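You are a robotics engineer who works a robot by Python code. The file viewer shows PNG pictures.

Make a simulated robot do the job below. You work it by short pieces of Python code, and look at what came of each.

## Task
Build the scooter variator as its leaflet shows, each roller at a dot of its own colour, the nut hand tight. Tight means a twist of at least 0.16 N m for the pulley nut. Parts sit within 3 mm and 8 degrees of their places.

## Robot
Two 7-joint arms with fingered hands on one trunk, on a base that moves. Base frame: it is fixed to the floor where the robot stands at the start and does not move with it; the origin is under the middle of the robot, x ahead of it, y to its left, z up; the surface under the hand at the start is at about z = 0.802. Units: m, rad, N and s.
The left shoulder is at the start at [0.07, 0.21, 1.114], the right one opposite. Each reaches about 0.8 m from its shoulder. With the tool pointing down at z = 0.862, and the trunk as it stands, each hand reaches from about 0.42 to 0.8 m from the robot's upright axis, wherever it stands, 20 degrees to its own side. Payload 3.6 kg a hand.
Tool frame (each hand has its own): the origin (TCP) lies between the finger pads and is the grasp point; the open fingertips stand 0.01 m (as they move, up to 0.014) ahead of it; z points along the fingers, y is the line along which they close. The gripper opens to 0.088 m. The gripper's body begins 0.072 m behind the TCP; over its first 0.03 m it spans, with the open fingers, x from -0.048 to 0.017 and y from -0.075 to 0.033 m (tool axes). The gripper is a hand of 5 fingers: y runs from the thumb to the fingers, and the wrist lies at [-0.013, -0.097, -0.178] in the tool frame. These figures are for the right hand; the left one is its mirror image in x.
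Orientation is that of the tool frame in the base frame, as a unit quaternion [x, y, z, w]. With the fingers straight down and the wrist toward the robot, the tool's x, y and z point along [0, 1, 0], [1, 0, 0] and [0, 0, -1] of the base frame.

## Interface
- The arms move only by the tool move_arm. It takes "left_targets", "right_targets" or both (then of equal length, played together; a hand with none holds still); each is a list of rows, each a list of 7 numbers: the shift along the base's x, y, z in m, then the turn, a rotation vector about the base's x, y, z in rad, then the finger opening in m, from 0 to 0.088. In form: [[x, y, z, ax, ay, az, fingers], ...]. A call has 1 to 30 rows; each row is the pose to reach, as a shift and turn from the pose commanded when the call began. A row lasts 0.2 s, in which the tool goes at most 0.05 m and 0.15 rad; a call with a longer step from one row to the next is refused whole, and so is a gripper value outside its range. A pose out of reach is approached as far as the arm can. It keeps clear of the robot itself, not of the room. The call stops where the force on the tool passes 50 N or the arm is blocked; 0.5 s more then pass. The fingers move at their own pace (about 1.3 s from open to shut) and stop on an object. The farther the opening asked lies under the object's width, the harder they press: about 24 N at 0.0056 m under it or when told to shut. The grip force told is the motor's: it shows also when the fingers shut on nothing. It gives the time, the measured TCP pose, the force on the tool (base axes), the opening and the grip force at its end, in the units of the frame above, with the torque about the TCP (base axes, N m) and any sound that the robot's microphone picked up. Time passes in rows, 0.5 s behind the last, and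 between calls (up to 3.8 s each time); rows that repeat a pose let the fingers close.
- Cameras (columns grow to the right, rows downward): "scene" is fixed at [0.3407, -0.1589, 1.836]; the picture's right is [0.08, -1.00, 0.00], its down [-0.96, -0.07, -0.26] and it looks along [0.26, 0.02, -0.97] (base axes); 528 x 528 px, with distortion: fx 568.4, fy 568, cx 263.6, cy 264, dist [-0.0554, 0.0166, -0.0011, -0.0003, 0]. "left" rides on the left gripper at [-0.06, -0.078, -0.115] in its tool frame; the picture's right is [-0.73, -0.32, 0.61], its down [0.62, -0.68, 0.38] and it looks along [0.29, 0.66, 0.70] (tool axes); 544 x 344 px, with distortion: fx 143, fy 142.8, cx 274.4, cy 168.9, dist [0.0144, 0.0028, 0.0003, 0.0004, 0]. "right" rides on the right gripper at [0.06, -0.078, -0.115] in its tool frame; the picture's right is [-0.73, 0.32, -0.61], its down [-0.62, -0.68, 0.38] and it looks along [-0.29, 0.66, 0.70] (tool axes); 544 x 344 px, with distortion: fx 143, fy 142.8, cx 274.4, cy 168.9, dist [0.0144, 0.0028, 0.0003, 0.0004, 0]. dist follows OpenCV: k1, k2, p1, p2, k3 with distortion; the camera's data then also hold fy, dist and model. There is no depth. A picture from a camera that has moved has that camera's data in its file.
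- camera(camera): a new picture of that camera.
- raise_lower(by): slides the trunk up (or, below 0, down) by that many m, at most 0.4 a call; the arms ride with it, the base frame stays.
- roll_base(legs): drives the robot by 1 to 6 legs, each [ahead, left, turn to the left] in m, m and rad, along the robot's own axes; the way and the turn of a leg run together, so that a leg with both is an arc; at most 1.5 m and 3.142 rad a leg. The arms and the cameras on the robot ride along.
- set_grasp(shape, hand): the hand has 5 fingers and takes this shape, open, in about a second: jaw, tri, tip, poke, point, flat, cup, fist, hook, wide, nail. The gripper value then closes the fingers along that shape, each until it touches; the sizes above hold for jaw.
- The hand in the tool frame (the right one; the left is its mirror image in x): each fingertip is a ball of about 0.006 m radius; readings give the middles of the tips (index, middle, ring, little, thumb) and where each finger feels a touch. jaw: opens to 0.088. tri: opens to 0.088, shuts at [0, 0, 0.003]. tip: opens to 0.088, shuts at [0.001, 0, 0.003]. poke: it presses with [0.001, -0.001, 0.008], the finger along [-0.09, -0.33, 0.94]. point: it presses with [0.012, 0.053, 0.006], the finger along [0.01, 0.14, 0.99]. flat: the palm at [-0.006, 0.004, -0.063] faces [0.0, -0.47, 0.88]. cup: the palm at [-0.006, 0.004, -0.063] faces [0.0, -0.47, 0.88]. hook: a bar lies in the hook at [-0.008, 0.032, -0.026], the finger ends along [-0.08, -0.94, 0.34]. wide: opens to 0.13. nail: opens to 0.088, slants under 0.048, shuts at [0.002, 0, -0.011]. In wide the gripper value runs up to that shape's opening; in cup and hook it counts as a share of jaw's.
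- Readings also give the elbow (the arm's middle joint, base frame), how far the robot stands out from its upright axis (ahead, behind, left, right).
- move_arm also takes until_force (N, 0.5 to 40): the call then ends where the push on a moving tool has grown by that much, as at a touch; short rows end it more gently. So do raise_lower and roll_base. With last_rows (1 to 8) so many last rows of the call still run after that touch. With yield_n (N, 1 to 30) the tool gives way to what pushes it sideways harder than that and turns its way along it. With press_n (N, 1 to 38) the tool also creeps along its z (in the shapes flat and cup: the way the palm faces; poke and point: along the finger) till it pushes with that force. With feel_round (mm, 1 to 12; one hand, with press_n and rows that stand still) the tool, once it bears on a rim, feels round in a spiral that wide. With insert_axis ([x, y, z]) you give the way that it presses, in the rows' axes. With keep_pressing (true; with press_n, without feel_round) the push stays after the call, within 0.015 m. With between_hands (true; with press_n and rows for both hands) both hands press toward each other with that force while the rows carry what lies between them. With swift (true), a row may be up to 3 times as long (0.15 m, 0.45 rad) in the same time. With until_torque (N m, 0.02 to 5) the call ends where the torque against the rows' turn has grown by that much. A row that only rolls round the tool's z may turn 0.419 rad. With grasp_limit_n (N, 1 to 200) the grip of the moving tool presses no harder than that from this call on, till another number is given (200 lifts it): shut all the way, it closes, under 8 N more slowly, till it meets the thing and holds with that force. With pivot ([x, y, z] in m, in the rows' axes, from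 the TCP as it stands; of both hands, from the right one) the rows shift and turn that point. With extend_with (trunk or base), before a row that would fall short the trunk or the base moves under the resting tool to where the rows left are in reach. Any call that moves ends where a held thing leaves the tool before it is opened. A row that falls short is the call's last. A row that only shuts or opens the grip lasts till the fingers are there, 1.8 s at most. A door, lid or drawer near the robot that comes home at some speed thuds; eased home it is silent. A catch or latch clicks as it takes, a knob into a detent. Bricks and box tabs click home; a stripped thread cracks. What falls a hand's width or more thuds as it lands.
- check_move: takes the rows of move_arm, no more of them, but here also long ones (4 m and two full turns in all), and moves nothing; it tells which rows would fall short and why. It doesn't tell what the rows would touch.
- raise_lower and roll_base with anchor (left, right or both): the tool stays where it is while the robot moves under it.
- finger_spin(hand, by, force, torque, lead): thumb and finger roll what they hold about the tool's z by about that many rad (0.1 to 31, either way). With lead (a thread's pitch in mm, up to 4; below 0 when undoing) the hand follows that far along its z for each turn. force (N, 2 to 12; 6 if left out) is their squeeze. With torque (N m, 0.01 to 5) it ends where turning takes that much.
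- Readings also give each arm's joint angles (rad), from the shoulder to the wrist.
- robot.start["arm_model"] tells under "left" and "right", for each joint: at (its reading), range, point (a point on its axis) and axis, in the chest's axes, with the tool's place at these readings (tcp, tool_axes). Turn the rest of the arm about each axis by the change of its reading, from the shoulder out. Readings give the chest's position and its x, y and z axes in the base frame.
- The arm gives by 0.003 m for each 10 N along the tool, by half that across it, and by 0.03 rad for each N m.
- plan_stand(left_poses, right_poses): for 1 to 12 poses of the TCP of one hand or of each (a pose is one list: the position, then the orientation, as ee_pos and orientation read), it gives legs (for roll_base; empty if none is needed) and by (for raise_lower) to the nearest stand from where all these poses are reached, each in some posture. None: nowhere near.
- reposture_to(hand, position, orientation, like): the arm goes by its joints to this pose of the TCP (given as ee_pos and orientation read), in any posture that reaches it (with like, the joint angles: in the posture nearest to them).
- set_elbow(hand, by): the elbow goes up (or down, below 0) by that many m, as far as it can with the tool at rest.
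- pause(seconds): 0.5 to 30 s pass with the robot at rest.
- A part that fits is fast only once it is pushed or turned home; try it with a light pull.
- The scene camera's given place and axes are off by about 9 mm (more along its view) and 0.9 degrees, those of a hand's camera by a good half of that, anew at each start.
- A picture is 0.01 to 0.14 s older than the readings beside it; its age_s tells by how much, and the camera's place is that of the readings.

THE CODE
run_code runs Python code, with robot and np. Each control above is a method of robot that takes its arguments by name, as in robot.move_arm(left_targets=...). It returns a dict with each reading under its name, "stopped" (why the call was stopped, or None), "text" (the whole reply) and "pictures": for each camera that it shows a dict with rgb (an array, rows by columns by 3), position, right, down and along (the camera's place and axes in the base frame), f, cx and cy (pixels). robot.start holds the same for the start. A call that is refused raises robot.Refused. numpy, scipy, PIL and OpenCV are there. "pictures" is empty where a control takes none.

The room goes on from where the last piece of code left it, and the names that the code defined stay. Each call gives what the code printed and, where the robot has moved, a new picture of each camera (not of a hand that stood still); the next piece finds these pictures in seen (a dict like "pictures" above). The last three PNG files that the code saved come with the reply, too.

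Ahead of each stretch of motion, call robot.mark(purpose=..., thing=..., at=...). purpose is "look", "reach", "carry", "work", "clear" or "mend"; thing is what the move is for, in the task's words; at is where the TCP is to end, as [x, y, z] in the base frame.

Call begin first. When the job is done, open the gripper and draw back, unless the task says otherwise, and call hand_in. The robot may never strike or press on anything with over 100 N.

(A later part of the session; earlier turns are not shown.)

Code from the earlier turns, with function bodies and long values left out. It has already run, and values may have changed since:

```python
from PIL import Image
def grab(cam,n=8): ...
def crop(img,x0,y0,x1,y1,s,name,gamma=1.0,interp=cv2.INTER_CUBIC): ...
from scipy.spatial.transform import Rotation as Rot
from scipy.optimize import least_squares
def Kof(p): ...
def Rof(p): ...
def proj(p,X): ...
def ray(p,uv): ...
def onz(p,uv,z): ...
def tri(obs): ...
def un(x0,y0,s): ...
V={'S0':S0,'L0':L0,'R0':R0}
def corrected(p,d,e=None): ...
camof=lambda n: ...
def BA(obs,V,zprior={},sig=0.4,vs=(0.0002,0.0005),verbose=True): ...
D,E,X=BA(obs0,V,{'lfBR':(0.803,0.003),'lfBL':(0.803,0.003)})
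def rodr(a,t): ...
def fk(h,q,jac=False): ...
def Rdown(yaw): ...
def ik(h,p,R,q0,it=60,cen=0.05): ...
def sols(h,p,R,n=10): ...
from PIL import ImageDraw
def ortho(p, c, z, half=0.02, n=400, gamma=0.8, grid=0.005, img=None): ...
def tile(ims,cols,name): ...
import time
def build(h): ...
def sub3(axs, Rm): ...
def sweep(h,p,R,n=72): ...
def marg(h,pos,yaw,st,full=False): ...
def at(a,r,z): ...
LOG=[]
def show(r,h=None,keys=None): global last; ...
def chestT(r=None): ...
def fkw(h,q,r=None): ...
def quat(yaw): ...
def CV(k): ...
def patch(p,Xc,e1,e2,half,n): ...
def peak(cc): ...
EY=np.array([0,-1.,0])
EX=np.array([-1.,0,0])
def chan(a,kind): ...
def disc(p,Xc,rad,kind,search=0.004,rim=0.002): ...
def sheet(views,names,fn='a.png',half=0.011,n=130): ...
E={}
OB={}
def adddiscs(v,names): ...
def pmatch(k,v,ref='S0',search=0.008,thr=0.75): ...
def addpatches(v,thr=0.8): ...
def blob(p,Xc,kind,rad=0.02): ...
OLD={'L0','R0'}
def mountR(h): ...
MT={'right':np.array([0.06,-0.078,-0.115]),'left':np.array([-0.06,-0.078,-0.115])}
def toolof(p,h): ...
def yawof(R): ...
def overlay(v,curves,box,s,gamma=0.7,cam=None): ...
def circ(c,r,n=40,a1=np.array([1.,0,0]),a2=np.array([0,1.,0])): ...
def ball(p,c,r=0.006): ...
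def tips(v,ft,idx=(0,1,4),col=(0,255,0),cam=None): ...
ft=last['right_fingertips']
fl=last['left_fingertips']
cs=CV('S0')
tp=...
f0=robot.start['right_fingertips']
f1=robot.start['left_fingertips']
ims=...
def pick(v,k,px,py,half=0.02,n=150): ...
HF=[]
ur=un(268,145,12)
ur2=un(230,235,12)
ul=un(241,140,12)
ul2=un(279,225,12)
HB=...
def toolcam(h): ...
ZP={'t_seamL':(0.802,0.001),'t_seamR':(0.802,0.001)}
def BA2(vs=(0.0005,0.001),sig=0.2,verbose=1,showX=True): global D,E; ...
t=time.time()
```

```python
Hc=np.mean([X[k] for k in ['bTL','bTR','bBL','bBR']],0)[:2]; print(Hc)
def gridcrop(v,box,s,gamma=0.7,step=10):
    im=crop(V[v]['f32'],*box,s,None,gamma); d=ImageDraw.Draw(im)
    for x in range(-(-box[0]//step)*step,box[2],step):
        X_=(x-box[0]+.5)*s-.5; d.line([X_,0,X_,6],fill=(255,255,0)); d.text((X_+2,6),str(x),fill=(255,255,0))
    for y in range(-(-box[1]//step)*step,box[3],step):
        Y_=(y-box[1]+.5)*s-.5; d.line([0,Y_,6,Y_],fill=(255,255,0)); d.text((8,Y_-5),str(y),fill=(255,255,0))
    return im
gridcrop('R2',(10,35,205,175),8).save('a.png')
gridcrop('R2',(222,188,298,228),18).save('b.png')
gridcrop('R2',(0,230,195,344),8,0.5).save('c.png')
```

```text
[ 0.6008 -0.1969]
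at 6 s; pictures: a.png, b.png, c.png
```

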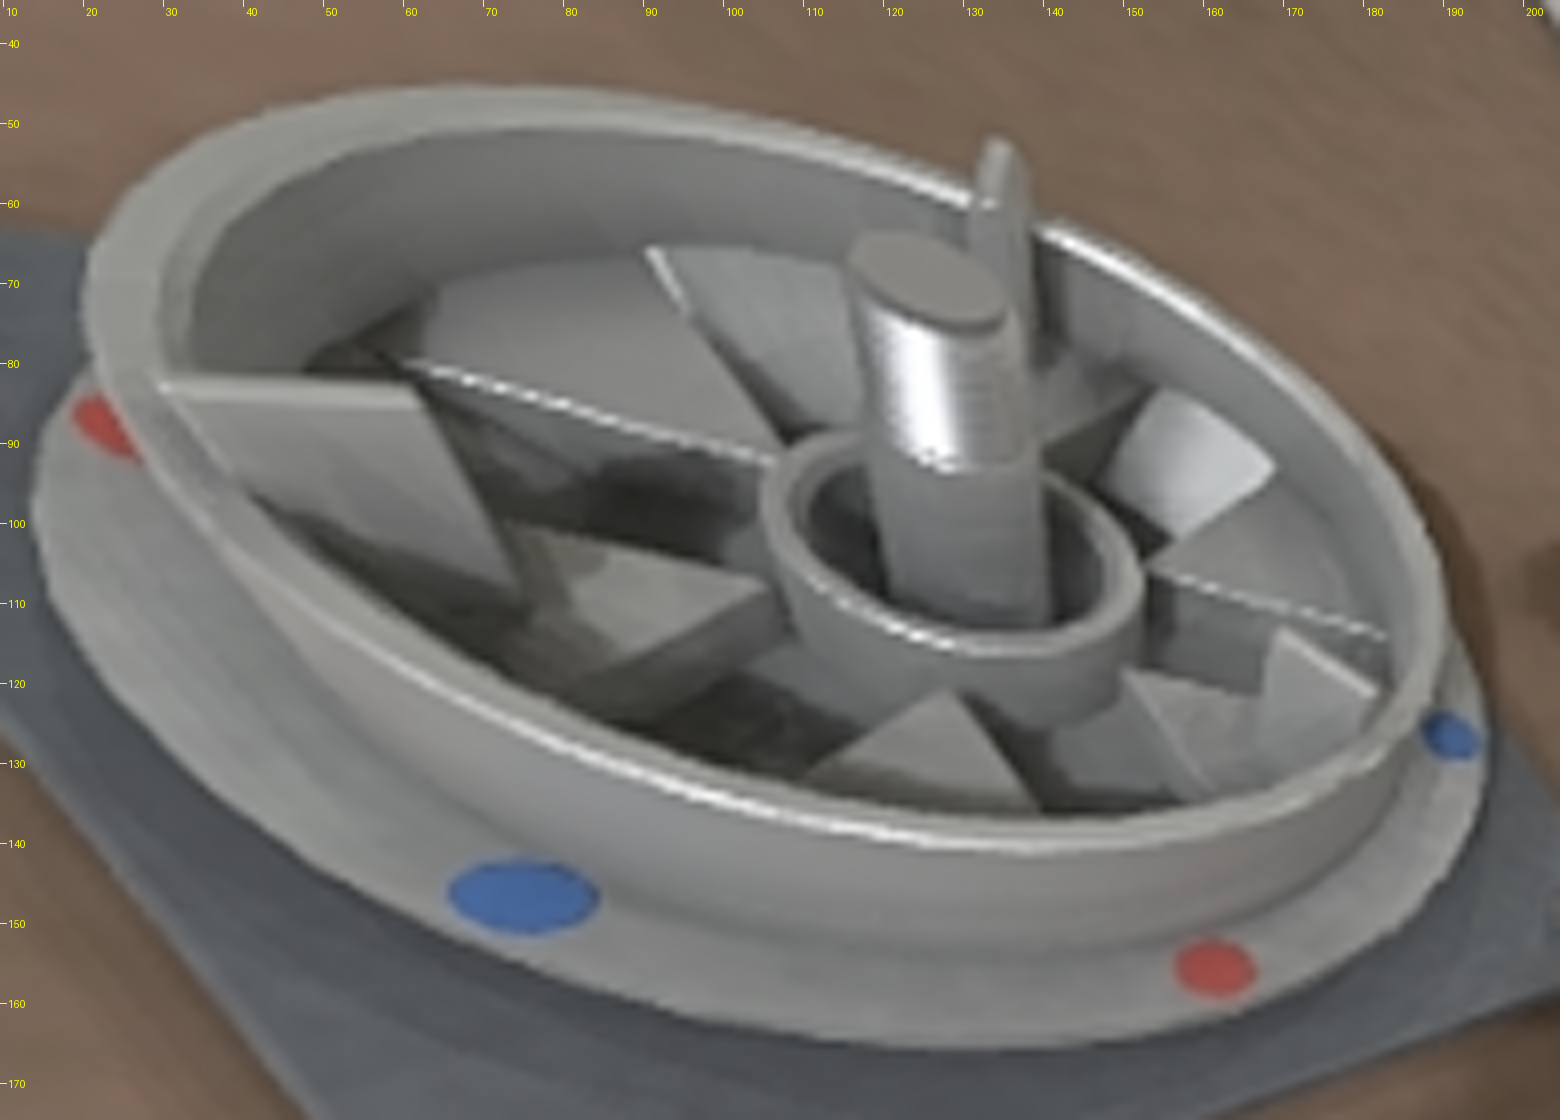

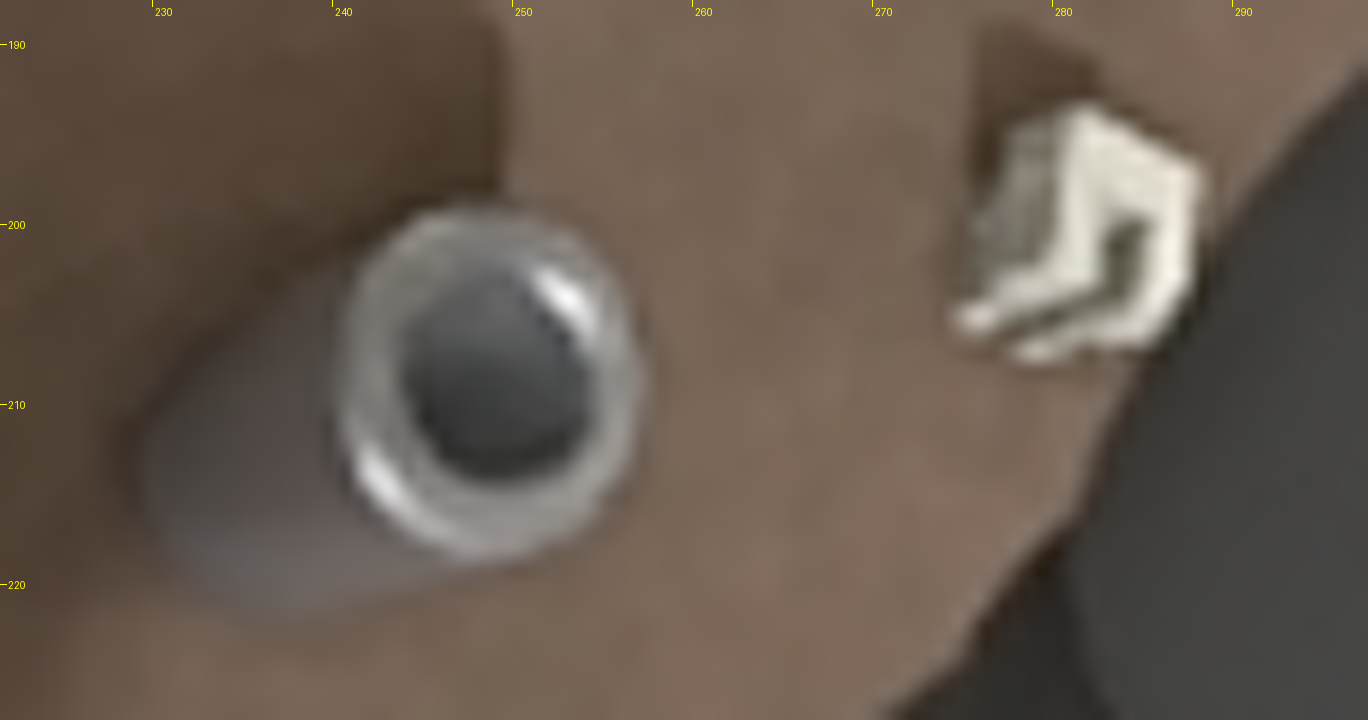

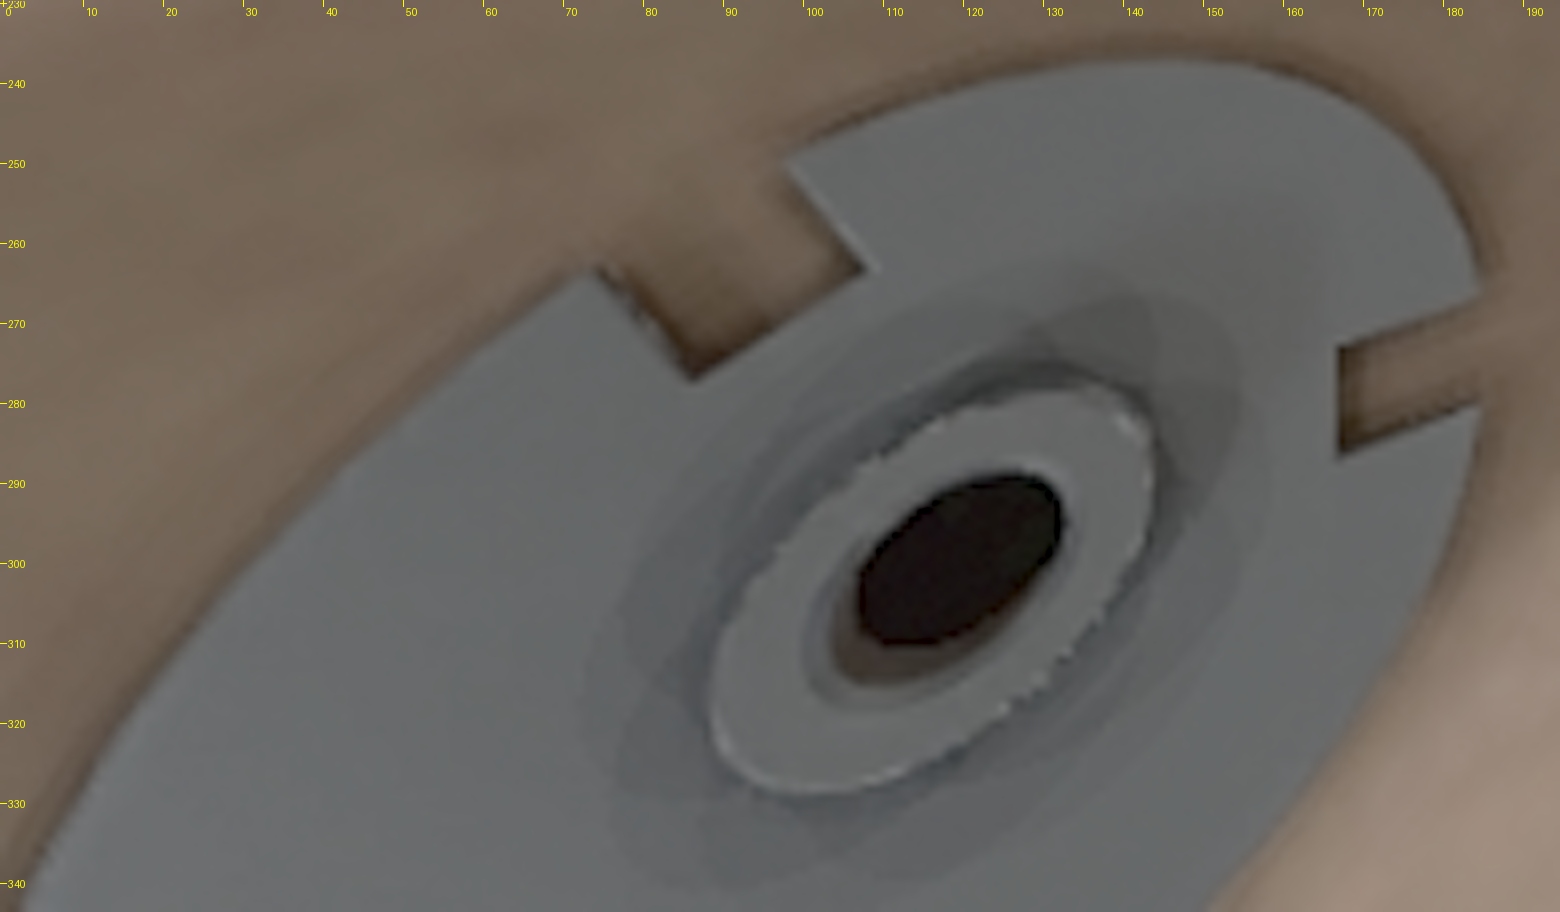

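```python
TH=-12.75
g=un(10,35,8); c2=CV('R2')
def fitcirc(p,uvs,cen=None,z=None):
    uvs=np.array(uvs)
    def f(x):
        c=cen if cen is not None else x[2:4]; zz=z if z is not None else x[1]
        Pn=onz(p,uvs,zz); return np.r_[np.linalg.norm(Pn[:,:2]-c,axis=1)-x[0]]*1000
    c0=onz(p,uvs,z or 0.83).mean(0)
    so=least_squares(f,[0.01,0.83,c0[0],c0[1]],x_scale=1e-3); 
    return dict(r=round(so.x[0],4),z=round(z or so.x[1],4),c=(so.x[2:4] if cen is None else cen).round(4),rms=round(float(np.sqrt(np.mean(so.fun**2))),2))
G=lambda L:[g(*a) for a in L]
sh=G([(848,255),(865,235),(900,231),(950,246),(990,280),(1006,308),(990,325),(950,326),(900,308),(862,280)])
print('shaft top',fitcirc(c2,sh,Hc)); zt=fitcirc(c2,sh,Hc)['z']; print(fitcirc(c2,sh,None,zt))
hub=G([(762,490),(780,450),(830,430),(1060,475),(1120,530),(1143,585),(1110,638),(1020,657),(920,643),(830,595),(775,540)])
print('hub outer',fitcirc(c2,hub,Hc)); print('hub inner',fitcirc(c2,G([(808,510),(825,475),(1060,505),(1100,560),(1090,610),(1020,629),(930,615),(850,572)]),Hc))
rim=G([(83,290),(130,185),(260,112),(480,85),(700,110),(900,165),(1100,245),(1280,365),(1400,490),(1447,610),(1400,745),(1250,825),(1050,852),(800,828),(550,755),(330,630),(160,470)])
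print('rim outer',fitcirc(c2,rim,Hc)); print('rim inner',fitcirc(c2,G([(192,320),(240,215),(380,148),(550,128),(750,148),(1100,265),(1300,405),(1410,560)]),Hc))
print('flange',fitcirc(c2,G([(33,490),(80,660),(250,820),(500,950),(800,1035),(1050,1047),(1300,980),(1450,860),(1485,760)]),Hc))
def radial(a): return np.array([np.cos(np.radians(a)),np.sin(np.radians(a)),0.]),np.array([-np.sin(np.radians(a)),np.cos(np.radians(a)),0.])
def onrad(p,uv,a,off=0):
    er,et=radial(a); d=ray(p,uv)[0]; t=((np.r_[Hc,0]+off*et-p['position'])@et)/(d@et); Q=p['position']+t*d; return np.array([(Q-np.r_[Hc,0])@er,Q[2]])
print('rib167 top',[onrad(c2,g(*a),TH+180) for a in [(165,385),(415,390)]],'foot',onrad(c2,g(520,595),TH+180,0.0015))
print('wedge167 tip',onrad(c2,g(765,585),TH+180),'wedge227 tip',onrad(c2,g(950,690),TH+240),'wedge347',onrad(c2,g(1150,570),TH),'wedge107',onrad(c2,g(790,460),TH+120))
for a,nm,pts in [(TH+150,'edge 137 channel (left wall top)',[(420,365),(600,412),(770,460)])]: print(nm,[onrad(c2,g(*q),a,-0.009) for q in pts])
print('317 wall top',[onrad(c2,g(*q),TH-30,0.009) for q in [(1160,572),(1385,636)]])
print('17 ramp',[onrad(c2,g(*q),TH+30,0.009) for q in [(1095,478),(1160,388)]])
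print('thread bottom',onrad(c2,g(950,468),np.degrees(np.arctan2(*(c2['position'][:2]-Hc)[::-1]))+8))
b=un(222,188,18); B_=lambda L:[b(*a) for a in L]
print('sleeve top',fitcirc(c2,B_([(340,370),(370,260),(480,205),(590,240),(643,370),(600,500),(490,560),(385,510)]),None,X['sleeve'][2]))
print('sleeve bore',fitcirc(c2,B_([(403,370),(430,290),(495,262),(592,370),(565,455),(500,483),(430,450)]),None,X['sleeve'][2]))
print('sleeve foot',fitcirc(c2,B_([(145,460),(160,540),(220,600),(290,615),(170,385)]),np.array(X['sleeve'][:2])))
```

```text
shaft top {'r': np.float64(0.1332), 'z': np.float64(0.9973), 'c': array([ 0.6008, -0.1969]), 'rms': 0.0}
{'r': np.float64(0.0), 'z': np.float64(0.9973), 'c': array([ 0.5291, -0.3092]), 'rms': 0.0}
hub outer {'r': np.float64(0.0156), 'z': np.float64(0.8421), 'c': array([ 0.6008, -0.1969]), 'rms': 0.46}
hub inner {'r': np.float64(0.0119), 'z': np.float64(0.8421), 'c': array([ 0.6008, -0.1969]), 'rms': 0.34}
rim outer {'r': np.float64(0.0473), 'z': np.float64(0.8511), 'c': array([ 0.6008, -0.1969]), 'rms': 0.42}
rim inner {'r': np.float64(0.1332), 'z': np.float64(0.9973), 'c': array([ 0.6008, -0.1969]), 'rms': 0.0}
flange {'r': np.float64(0.0574), 'z': np.float64(0.8247), 'c': array([ 0.6008, -0.1969]), 'rms': 0.41}
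rib167 top [array([0.0436, 0.8609]), array([0.0326, 0.8616])] foot [0.0333 0.8381]
wedge167 tip [0.0168 0.8361] wedge227 tip [0.0156 0.8339] wedge347 [0.0185 0.8354] wedge107 [0.0168 0.8379]
edge 137 channel (left wall top) [array([0.0384, 0.8356]), array([0.0277, 0.8363]), array([0.0163, 0.8363])]
317 wall top [array([0.017 , 0.8358]), array([0.0425, 0.8354])]
17 ramp [array([0.0329, 0.8239]), array([0.0453, 0.8341])]
thread bottom [-0.0011  0.8524]
sleeve top {'r': np.float64(0.0118), 'z': np.float64(0.8369), 'c': array([ 0.6103, -0.3552]), 'rms': 0.31}
sleeve bore {'r': np.float64(0.0074), 'z': np.float64(0.8369), 'c': array([ 0.6106, -0.3552]), 'rms': 0.08}
sleeve foot {'r': np.float64(0.0109), 'z': np.float64(0.8034), 'c': array([ 0.6096, -0.3553]), 'rms': 0.05}
at 6 s; pictures: none, as the robot has not moved
```

```python
from scipy.interpolate import PchipInterpolator
CMD={'right':[np.array([0.606,-0.356,0.885]),Rdown(10),0.088]}
def asR(o): return Rdown(o) if np.isscalar(o) else np.array(o)
def plan(h,pts,step=0.035,astep=0.14,nmin=2,hold=0):
    # pts: list of (pos, yaw or R, gap); smooth path through them, eased at both ends
    p0,R0,g0=CMD[h]; W=[np.r_[np.zeros(6),g0]]
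    for p,o,gp in pts:
        W.append(np.r_[np.array(p)-p0,Rot.from_matrix(asR(o)@R0.T).as_rotvec(),gp])
    W=np.array(W); dW=np.diff(W,axis=0)
    seg=np.maximum(np.maximum(np.linalg.norm(dW[:,:3],axis=1)/step,np.linalg.norm(dW[:,3:6],axis=1)/astep),np.abs(dW[:,6])/0.02)+1e-6
    s_=np.r_[0,np.cumsum(seg)]; f=PchipInterpolator(s_,W,axis=0)
    n=max(nmin,int(np.ceil(s_[-1])))
    while True:
        w=np.minimum(np.minimum(np.arange(n)+1,np.arange(n)[::-1]+0.6)/2.2,1); u=np.cumsum(w)/w.sum()*s_[-1]
        rows=f(u); d=np.diff(np.r_[W[:1],rows],axis=0)
        if np.linalg.norm(d[:,:3],axis=1).max()<=min(0.049,step*1.3) and np.linalg.norm(d[:,3:6],axis=1).max()<=0.148: break
        n+=1
    rows[:,6]=np.clip(rows[:,6],0,0.088)
    return np.r_[rows,np.repeat(rows[-1:],hold,0)]
def commit(h,rows):
    p0,R0,g0=CMD[h]; CMD[h]=[p0+rows[-1][:3],Rot.from_rotvec(rows[-1][3:6]).as_matrix()@R0,float(rows[-1][6])]
def meas(h,r):
    p=np.array(r[h+'_ee_pos']); R=Rot.from_quat(r[h+'_orientation']).as_matrix()
    if h in r.get('pictures',{}):
        t,R2=toolof(r['pictures'][h],h); return p,t,R2
    return p,p,R
def brief(r,h):
    global last; last=r; LOG.append(r); p,t,R=meas(h,r)
    print('t',r['time'],'stop',r['stopped'],'| ee',p,'cam',t,'cmd',CMD[h][0],'yaw %.1f'%yawof(R),'z',R[:2,2].round(3),'F',r[h+'_force'],'T',r[h+'_ft_torque'],'gap',r[h+'_finger_gap'],'grip',r[h+'_finger_force'])
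    known=('time:','left_','right_','trunk travel','robot x','stands out','chest ')
    for line in r['text'].split('\n'):
        if not line.startswith(known) or (line.startswith(h) and ('touch' in line or 'mean' in line)): print('   >',line)
def run(h,rows,check=True,**kw):
    rows=np.array(rows,float)
    if check:
        tx=robot.check_move(**{h+'_targets':rows.tolist()})['text']
        if not tx.startswith('every row'): print('NOT RUN:',tx[:450]); raise RuntimeError('reach')
    r=robot.move_arm(**{h+'_targets':rows.tolist()},**kw); commit(h,rows); brief(r,h); return r
def go(h,pts,step=0.035,nmin=2,hold=0,**kw): return run(h,plan(h,pts,step=step,nmin=nmin,hold=hold),**kw)
def grip(h,gap,n=1,**kw): return run(h,[[0,0,0,0,0,0,gap]]*n,check=False,**kw)
nview=[3]
def snap(h,n=10):
    k=h[0].upper()+str(nview[0]); nview[0]+=1; V[k]=grab(h,n); V[k]['read']=last; return k
robot.mark(purpose='reach',thing='sleeve',at=[0.610,-0.3553,0.8325])
r=go('right',[([0.610,-0.3553,0.855],10,0.045),([0.610,-0.3553,0.8325],10,0.038)],step=0.015,hold=1)
v=snap('right'); print(v,r['right_fingertips'])
overlay(v,tips(v,r['right_fingertips'])+[(circ([0.610,-0.3553,0.8369],0.011),(255,0,255))],(215,150,305,240),10).save('a.png')
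```

```text
t 7.9 stop None | ee [ 0.6104 -0.3552  0.8322] cam [ 0.6104 -0.3552  0.8322] cmd [ 0.61   -0.3553  0.8325] yaw 10.0 z [-0.002  0.004] F [-0.1, -0.4, 0.9] T [0.01, -0.01, 0.0] gap 0.0385 grip 0.1
   > right joints allow a turn about the tool's z of: [2.094, -1.222]
R3 [[0.0066, 0.025, 0.0028], [-0.0072, 0.0249, 0.0033], [-0.0212, -0.0058, -0.0472], [-0.0312, -0.0073, -0.0521], [-0.0001, -0.0252, 0.0018]]
at 8 s; pictures: scene, right, a.png
```

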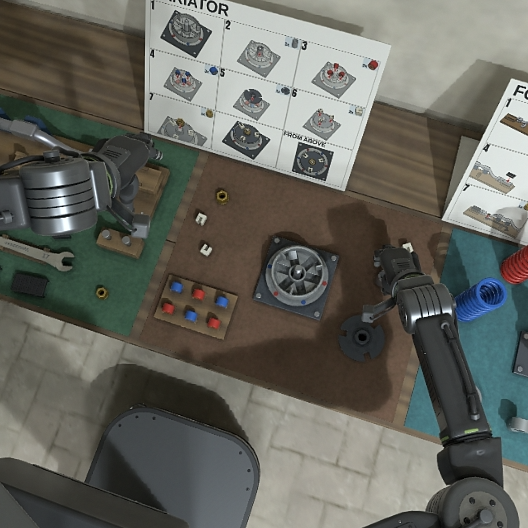

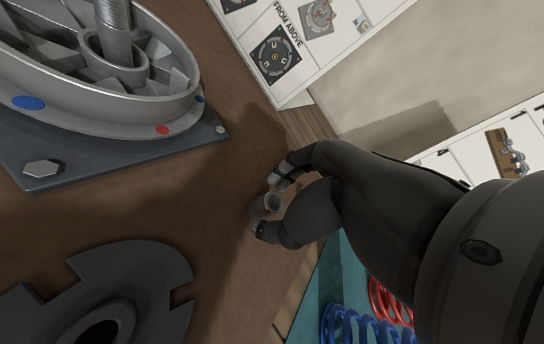

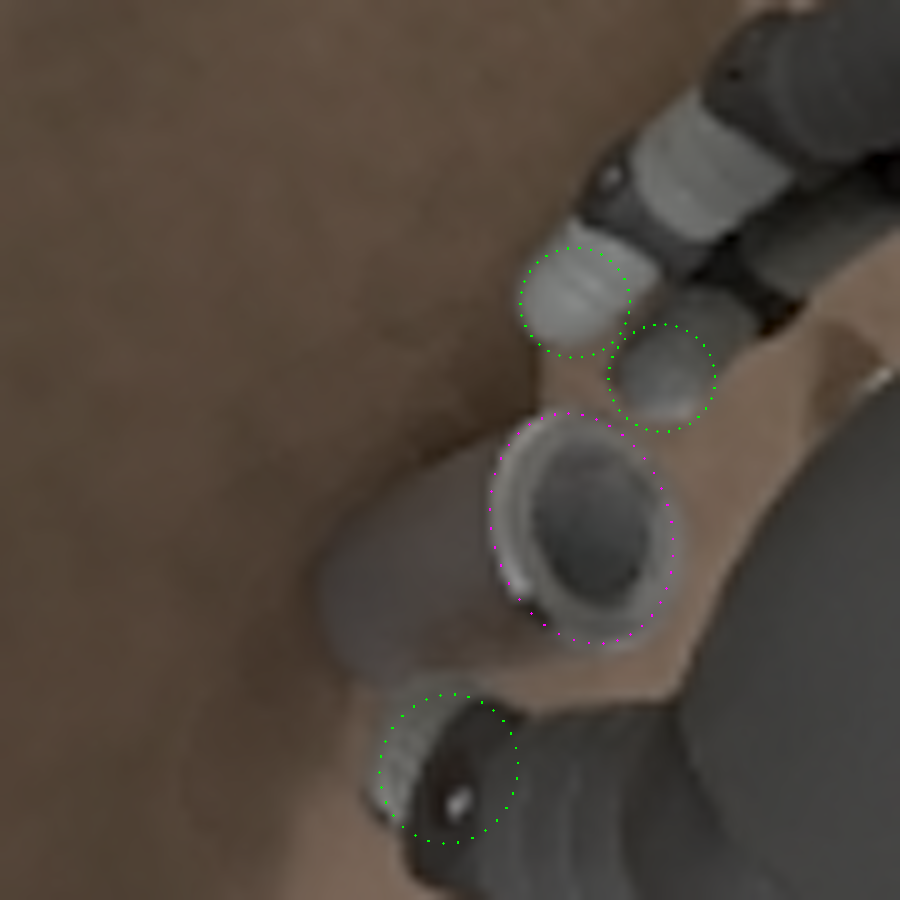

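```python
r=grip('right',0.0,grasp_limit_n=12); print(r['right_fingertips']); print([l for l in r['text'].split('\n') if 'touch' in l])
v=snap('right'); print(v)
overlay(v,tips(v,r['right_fingertips'])+[(circ([0.610,-0.3553,0.8369],0.011),(255,0,255))],(215,150,305,240),10).save('a.png')
```

```text
t 9.5 stop None | ee [ 0.6104 -0.3552  0.8323] cam [ 0.6104 -0.3552  0.8323] cmd [ 0.61   -0.3553  0.8325] yaw 10.0 z [-0.002  0.004] F [0.4, 0.5, 0.2] T [-0.01, 0.04, -0.04] gap 0.0181 grip 6.9
   > right_mean force: [-0.12, 0.03, 0.16]
   > right_touch: [[0.0051, 0.0081, 0.0028], [-0.0067, 0.0097, 0.0027], -, -, [-0.0011, -0.0123, 0.002]]
   > right joints allow a turn about the tool's z of: [2.094, -1.222]
[[0.0079, 0.0117, 0.0021], [-0.0079, 0.0139, 0.0024], [-0.0212, -0.0061, -0.0474], [-0.0306, -0.0072, -0.0528], [0.0, -0.0164, 0.002]]
['right_touch: [[0.0051, 0.0081, 0.0028], [-0.0067, 0.0097, 0.0027], -, -, [-0.0011, -0.0123, 0.002]]']
R4
at 10 s; pictures: scene, right, a.png
```

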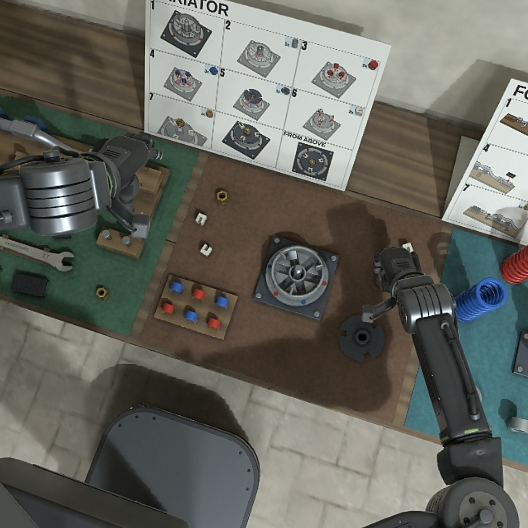

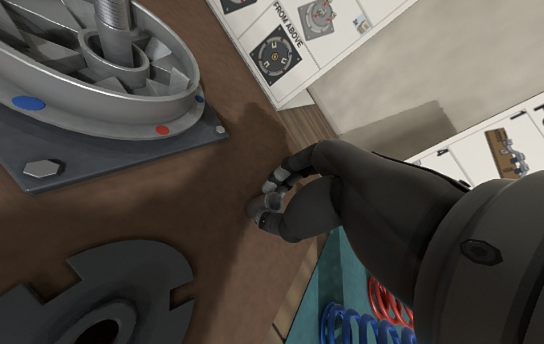

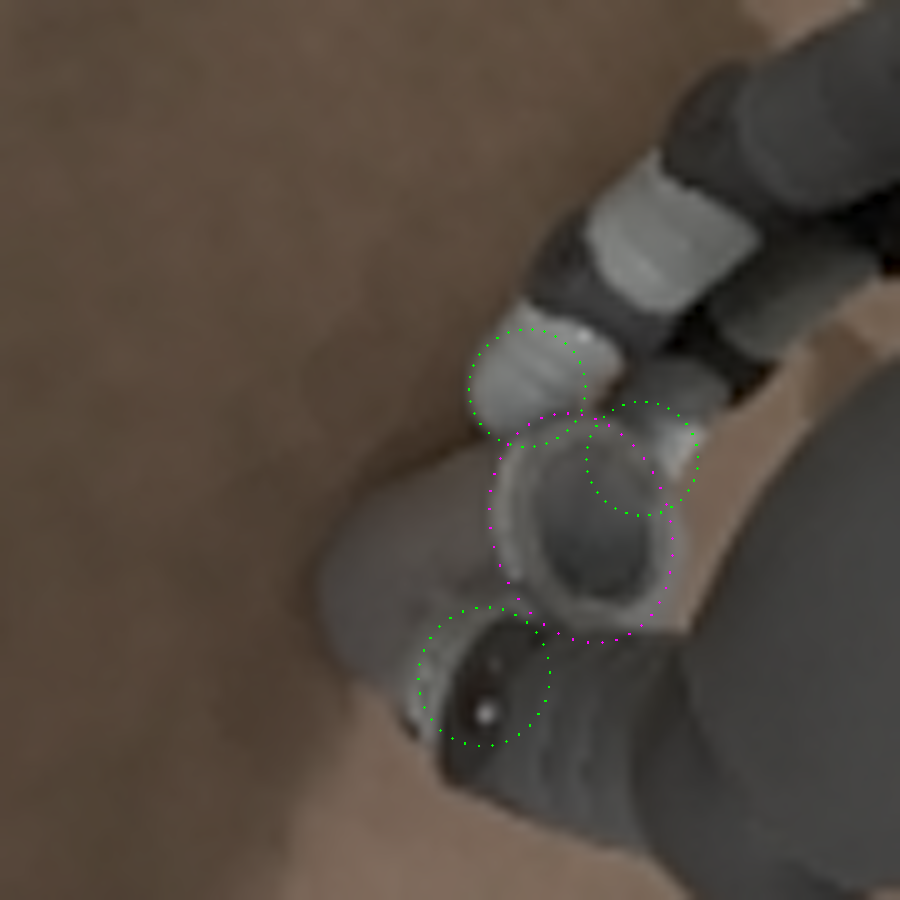

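```python
robot.mark(purpose='carry',thing='sleeve',at=[Hc[0],Hc[1],0.851])
r=go('right',[([0.610,-0.353,0.865],10,0),([0.608,-0.315,0.905],12,0),([0.602,-0.225,0.912],16,0),([Hc[0],Hc[1],0.909],17,0)],step=0.03,hold=1)
print(r['right_fingertips']); v=snap('right'); print(v)
gridcrop(v,(205,150,315,260),11).save('a.png'); gridcrop(v,(130,130,330,320),6).save('b.png')
```

```text
t 12.0 stop None | ee [ 0.6012 -0.1966  0.9096] cam [ 0.6012 -0.1966  0.9096] cmd [ 0.6008 -0.1969  0.909 ] yaw 16.9 z [-0.001 -0.002] F [0.7, -0.2, -0.9] T [0.01, 0.01, -0.02] gap 0.0156 grip 12.0
   > right_touch: [[0.0037, 0.0085, 0.0027], [-0.0073, 0.0105, 0.0025], -, -, [-0.0005, -0.0113, 0.0018]]
   > right joints allow a turn about the tool's z of: [2.094, -1.571]
[[0.0063, 0.01, 0.0032], [-0.0079, 0.0139, 0.0024], [-0.0208, -0.0039, -0.055], [-0.0312, -0.0042, -0.0596], [0.0, -0.0159, 0.0023]]
R5
at 12 s; pictures: scene, right, a.png, b.png
```

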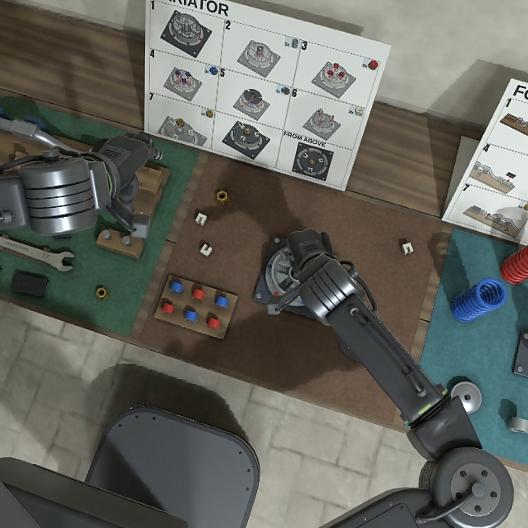

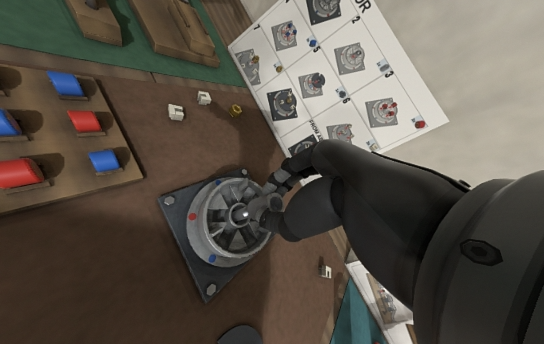

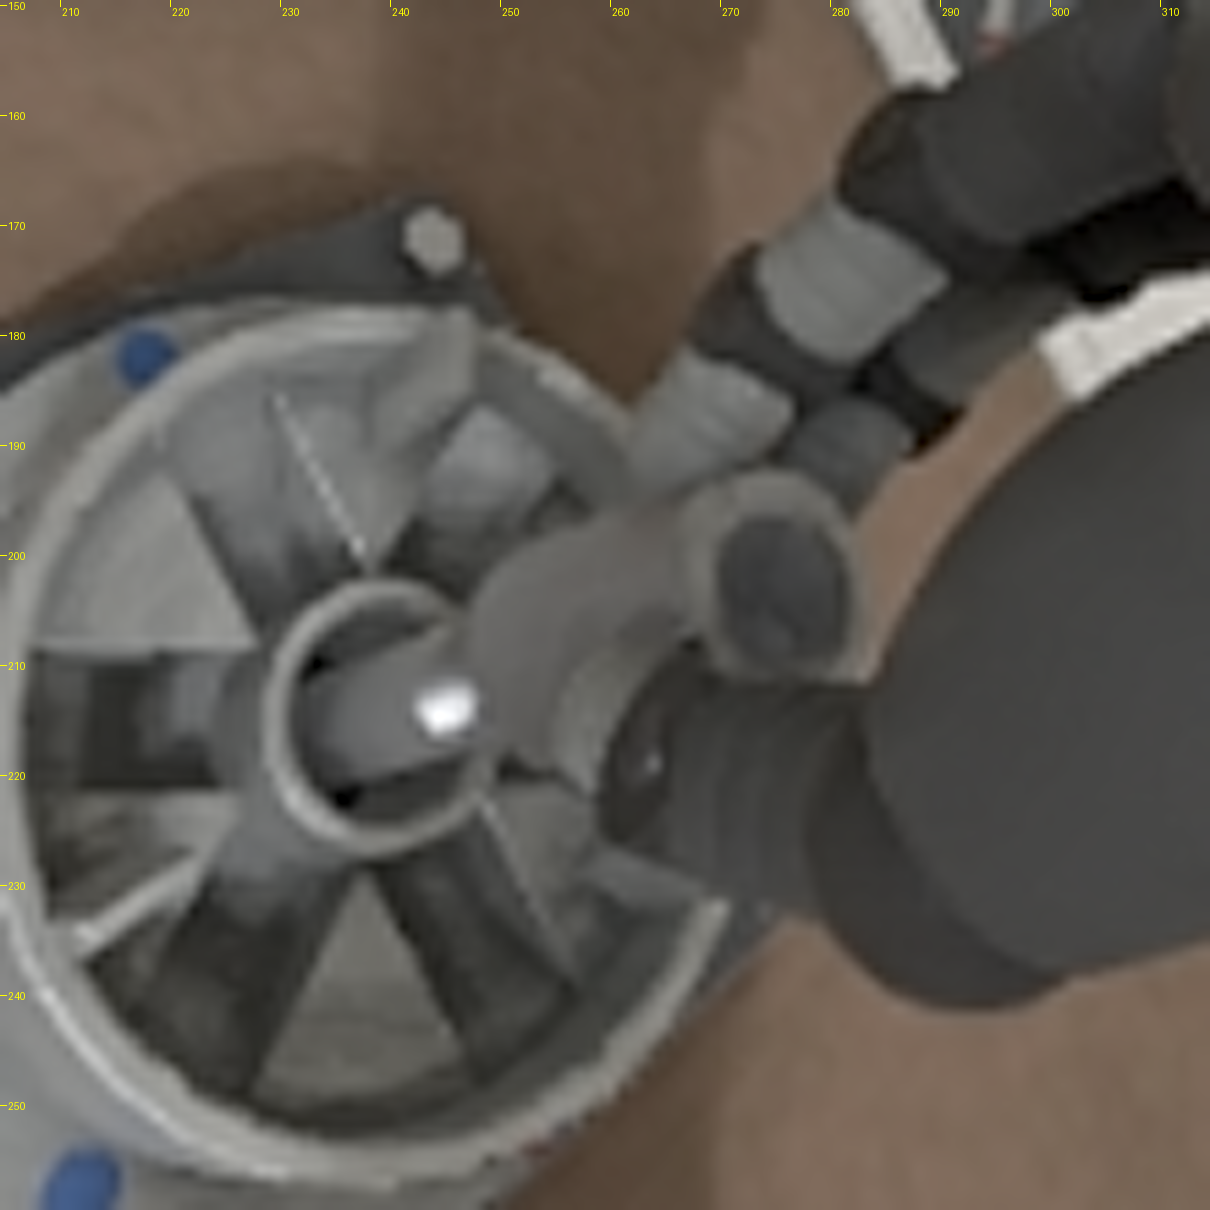

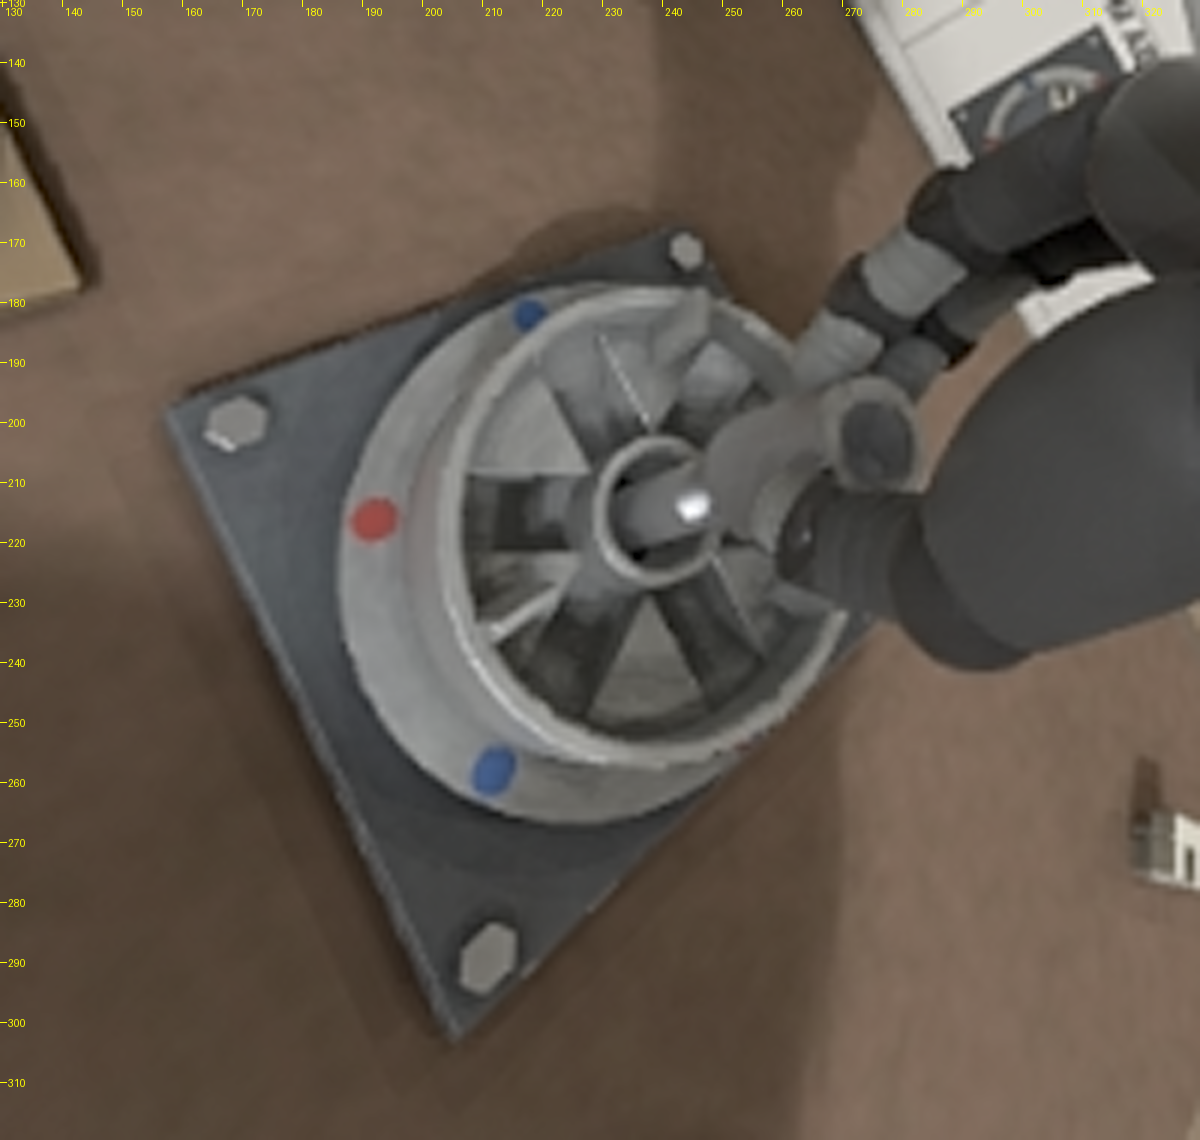

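```python
OB['sleeve'].pop('R2',None); OB['sleeve']['R2']=np.array(b(497,375))
adddiscs('R3','bTR bBR dF dR dFR'); adddiscs('R5','bTL bBL bBR dF dFL')
print(addpatches('R3'),addpatches('R5'))
for k in ['r02','r01']:
    pass
BA2()
Hc=np.mean([X[k] for k in ['bTL','bTR','bBL','bBR']],0)[:2]; print('\nHc',Hc)
V['Ltmp']=grab('left',16); E['Ltmp']=E['L1']; print(V['Ltmp']['position'],V['L1']['position'])
gridcrop('Ltmp',(410,110,490,190),14).save('a.png')
```

```text
['lf8'] ['lf1', 'lf2', 'lf3', 'lf4', 'lf6', 'lf7', 'lf9', 'lf11', 'lf12', 'lf13', 'lf14', 'lf15']
scene [ -0.9   3.3  -0.3   7.8  -1.9 -14.6] +- [2.4 3.3 1.8 3.2 2.4 1.8]
left [-3.   3.9 -1.5  3.7  7.4 -3.1] +- [0.7 0.8 1.1 2.4 2.2 1.7]
right [ 2.1 -4.3  7.9 -5.6  6.7  0.2] +- [0.6 0.6 1.  2.  2.  1.8]
odo [ 0.0016 -0.0001  0.0002] cost 55.4669399688488
L0 31 rms 0.1 [ 1.9 -0.2 -0.9  0.2  0.2  0.5] {}
R0 28 rms 0.13 [1.4 0.2 0.3 0.3 1.2 0.3] {}
R1 14 rms 0.11 [-0.1 -0.2  0.2 -0.5 -0.   0.6] {}
L1 29 rms 0.09 [-0.2  0.1  0.5 -0.5 -0.1 -0.3] {}
R2 12 rms 0.06 [ 0.4  0.4 -0.5  0.1 -0.1  0.2] {}
R3 3 rms 0.1 [-0.1  0.3 -0.2  0.2  0.3 -0.1] {}
R5 17 rms 0.08 [ 0.  -0.9  0.5  0.  -1.1 -0.9] {}
bTL [ 0.6679 -0.1547  0.8135] [1.1 0.6 1.2]; bTR [ 0.6427 -0.2638  0.8135] [1.  0.5 1. ]; bBL [ 0.5582 -0.1303  0.8129] [0.9 0.5 1. ]; bBR [ 0.5339 -0.2393  0.8131] [0.9 0.5 0.9]; dL [ 0.6121 -0.1461  0.8268] [1.  0.6 1.5]; dF [ 0.5509 -0.2126  0.8263] [0.9 0.5 0.9]; dFL [ 0.5624 -0.1614  0.8262] [0.9 0.5 1. ]; dR [ 0.5896 -0.2478  0.8257] [0.9 0.6 1.1]; r00 [0.5595 0.0201 0.8206] [1.  0.6 1.1]; r01 [ 0.5507 -0.0209  0.8191] [1.  0.6 1.1]; r02 [ 0.54   -0.0655  0.8203] [0.9 0.6 1.1]; r10 [0.5192 0.0308 0.8206] [1.  0.6 2. ]; r11 [ 0.5089 -0.0123  0.8204] [1.  0.6 1.1]; r12 [ 0.4998 -0.0546  0.8191] [0.9 0.6 1.1]; sleeve [ 0.6097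 -0.3552  0.8379] [1.  0.7 1.1]; nut [ 0.7468 -0.0423  0.817 ] [1.1 0.7 1. ]; lfBR [ 0.7835 -0.2782  0.8055] [1.3 0.7 1.2]; t_seamL [0.6511 0.0469 0.8021] [1.1 0.8 0.8]; t_seamR [ 0.5417 -0.439   0.8016] [0.9 0.8 0.9]; 
Hc [ 0.6006 -0.197 ]
[ 0.5357 -0.0079  1.2421] [ 0.5366 -0.0092  1.2413]
at 12 s; pictures: a.png
```

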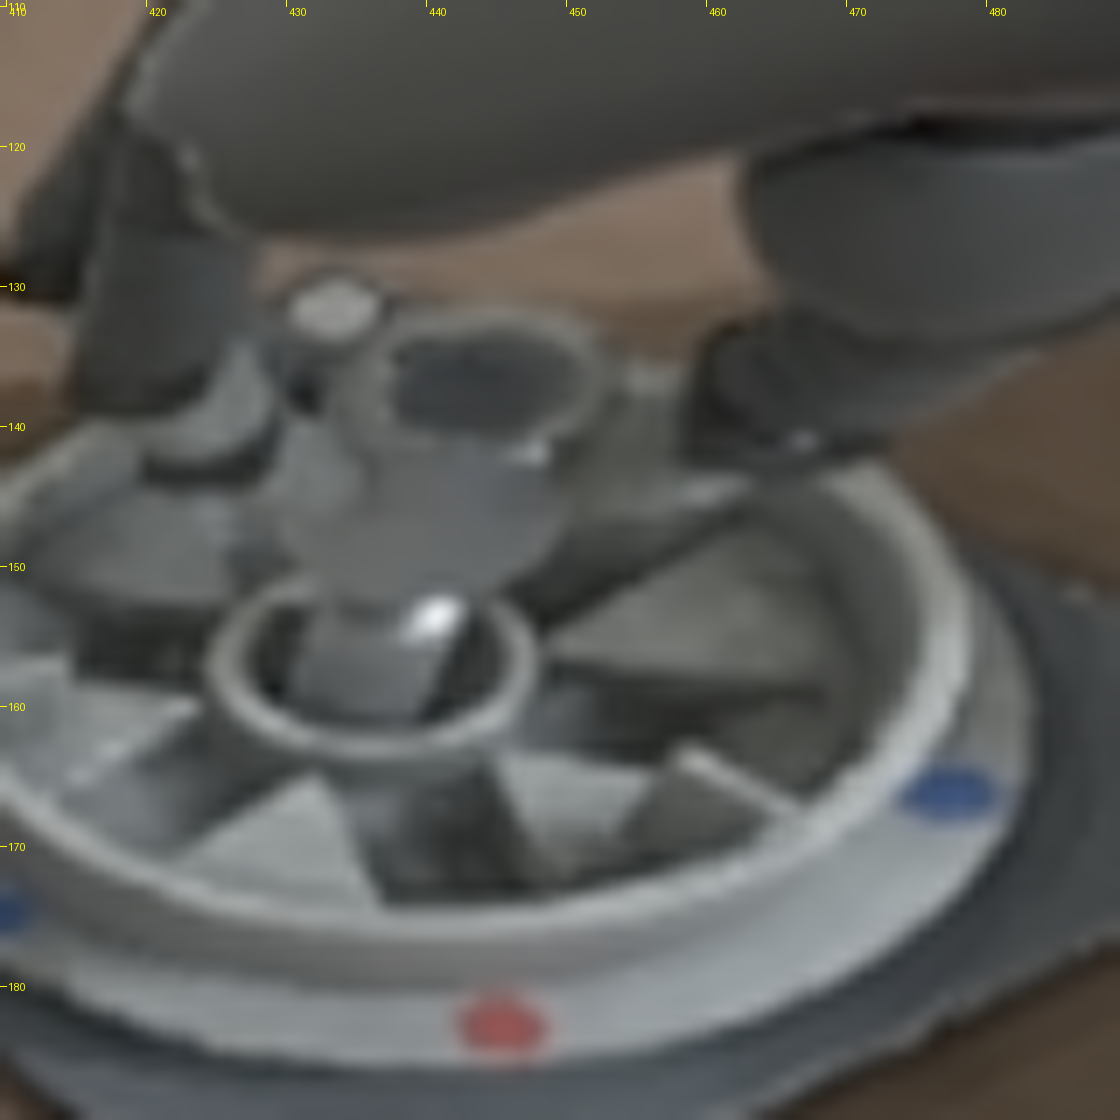

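```python
V['L6']=V.pop('Ltmp'); E.pop('Ltmp'); nview[0]=7
adddiscs('L6','bTL bTR bBL dF dFL dL'); addpatches('L6'); BA2(vs=(0.0007,0.001),verbose=0)
Hc=np.mean([X[k] for k in ['bTL','bTR','bBL','bBR']],0)[:2]
def cdist(p,curve,uvs,closed=True):
    c=proj(p,curve); a=c if closed else c[:-1]; b_=np.roll(c,-1,0) if closed else c[1:]; d=b_-a; out=[]
    for u in np.atleast_2d(uvs):
        t=np.clip(((u-a)*d).sum(1)/((d*d).sum(1)+1e-12),0,1); q=a+t[:,None]*d; e=np.linalg.norm(u-q,axis=1); i=np.argmin(e)
        out.append(e[i]*np.sign(d[i,0]*(u-q[i])[1]-d[i,1]*(u-q[i])[0]))
    return np.array(out)
def tcirc(c,r,ax,n=90):
    ax=np.array(ax)/np.linalg.norm(ax); a1=np.cross([0,1,0],ax); a1/=np.linalg.norm(a1); return circ(c,r,n,a1,np.cross(ax,a1))
def sil(p,c0,c1,r,sg):
    ax=(c1-c0)/np.linalg.norm(c1-c0); w=p['position']-c0; w-=ax*(w@ax); dd=np.linalg.norm(w); w/=dd; s_=np.cross(ax,w); o=r*(r/dd*w+sg*np.sqrt(1-(r/dd)**2)*s_)
    return np.linspace(c0+o-0.2*(c1-c0),c1+o+0.2*(c1-c0),8)
# housing circles from several views
g5=un(205,150,11); g6=un(410,110,14); G5=lambda L:np.array([g5(*a) for a in L]); G6=lambda L:np.array([g6(*a) for a in L])
data={'shaft':[('R2',np.array(sh))],
'hubo':[('R2',np.array(hub)),('R5',G5([(263,720),(290,625),(375,577),(440,592),(490,790),(440,843),(370,856),(295,812)])),('L6',G6([(207,668),(240,605),(500,605),(540,665),(480,737),(370,760),(260,735)]))],
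'hubi':[('R2',np.array(G([(808,510),(825,475),(1060,505),(1100,560),(1090,610),(1020,629),(930,615),(850,572)]))),('R5',G5([(293,720),(315,645),(375,606),(440,812),(375,828),(315,790)]))],
'rimo':[('R2',np.array(rim))],'flange':[('R2',np.array(G([(33,490),(80,660),(250,820),(500,950),(800,1035),(1050,1047),(1300,980),(1450,860),(1485,760)])))]}
ini={'shaft':(0.0055,0.872),'hubo':(0.0156,0.842),'hubi':(0.012,0.842),'rimo':(0.047,0.851),'flange':(0.0574,0.825)}
cams={v:CV(v) for v in ['R2','R5','L6']}
def f(x):
    return np.concatenate([cdist(cams[v],circ([x[0],x[1],x[3+2*i]],x[2+2*i],120),uv) for i,k in enumerate(ini) for v,uv in data[k]])
so=least_squares(f,np.r_[Hc,np.ravel(list(ini.values()))],x_scale=1e-3); print('Hc bolts',Hc,'circles',so.x[:2],dict(zip(ini,so.x[2:].reshape(-1,2))),np.sqrt(np.mean(so.fun**2)))
Hs=so.x[:2].copy()
bore5=G5([(718,580),(735,530),(775,513),(825,535),(851,595),(838,655),(795,672),(740,645)]); bot5=G5([(468,620),(480,580),(510,548),(475,680),(500,730),(530,760)]); side5=G5([(560,525),(640,498)])
bore6=G6([(392,392),(420,350),(490,336),(555,350),(577,380),(545,420),(480,433),(420,423)]); bot6=G6([(280,525),(310,580),(370,607),(450,597),(520,565)])
def f2(x):
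    T=x[:3]; ax=np.array([x[3],x[4],1.]); ax/=np.linalg.norm(ax); Bt=T-0.0335*ax
    return np.r_[cdist(cams['R5'],tcirc(T-0.0005*ax,x[5],ax),bore5),cdist(cams['R5'],tcirc(Bt+0.0005*ax,0.011,ax),bot5),cdist(cams['L6'],tcirc(T-0.0005*ax,x[5],ax),bore6),0.5*cdist(cams['L6'],tcirc(Bt+0.0005*ax,0.011,ax),bot6)]
so=least_squares(f2,[Hc[0],Hc[1],0.9135,0,0,0.0073],x_scale=[1e-3]*3+[.03,.03,1e-3]); x=so.x; ax=np.array([x[3],x[4],1.]); ax/=np.linalg.norm(ax); Bt=x[:3]-0.0335*ax
print('top',x[:3],'tilt',np.degrees(x[3:5]),'r',x[5],'bottom',Bt,so.fun.round(1))
cv_=[(tcirc(x[:3],0.011,ax,40),(255,0,255)),(tcirc(x[:3],x[5],ax,30),(255,0,255)),(tcirc(Bt,0.011,ax,40),(0,255,255)),(circ([*Hs,0.842],0.0156),(0,255,0))]
tile([overlay('R5',cv_,(225,180,295,240),11),overlay('L6',cv_,(412,120,472,175),12)],2,'a.png')
```

```text
Hc bolts [ 0.6008 -0.1968] circles [ 0.6009 -0.1969] {'shaft': array([0.0051, 0.8776]), 'hubo': array([0.0156, 0.8417]), 'hubi': array([0.0121, 0.8418]), 'rimo': array([0.0475, 0.8512]), 'flange': array([0.0577, 0.8249])} 0.40714278940793414
top [ 0.6018 -0.199   0.9146] tilt [ 2.1684 -5.0317] r 0.0073657088604562135 bottom [ 0.6005 -0.1961  0.8813] [ 0.1 -0.3 -0.6  0.5  0.9  0.8 -0.4 -0.1  0.1  0.2  0.  -0.2  0.   0.7 -0.2 -0.4 -0.6 -0.7 -0.1  0.6  0.5  0.4  0.6  0.5  0.5  0.  -0.3]
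at 12 s; pictures: a.png
```

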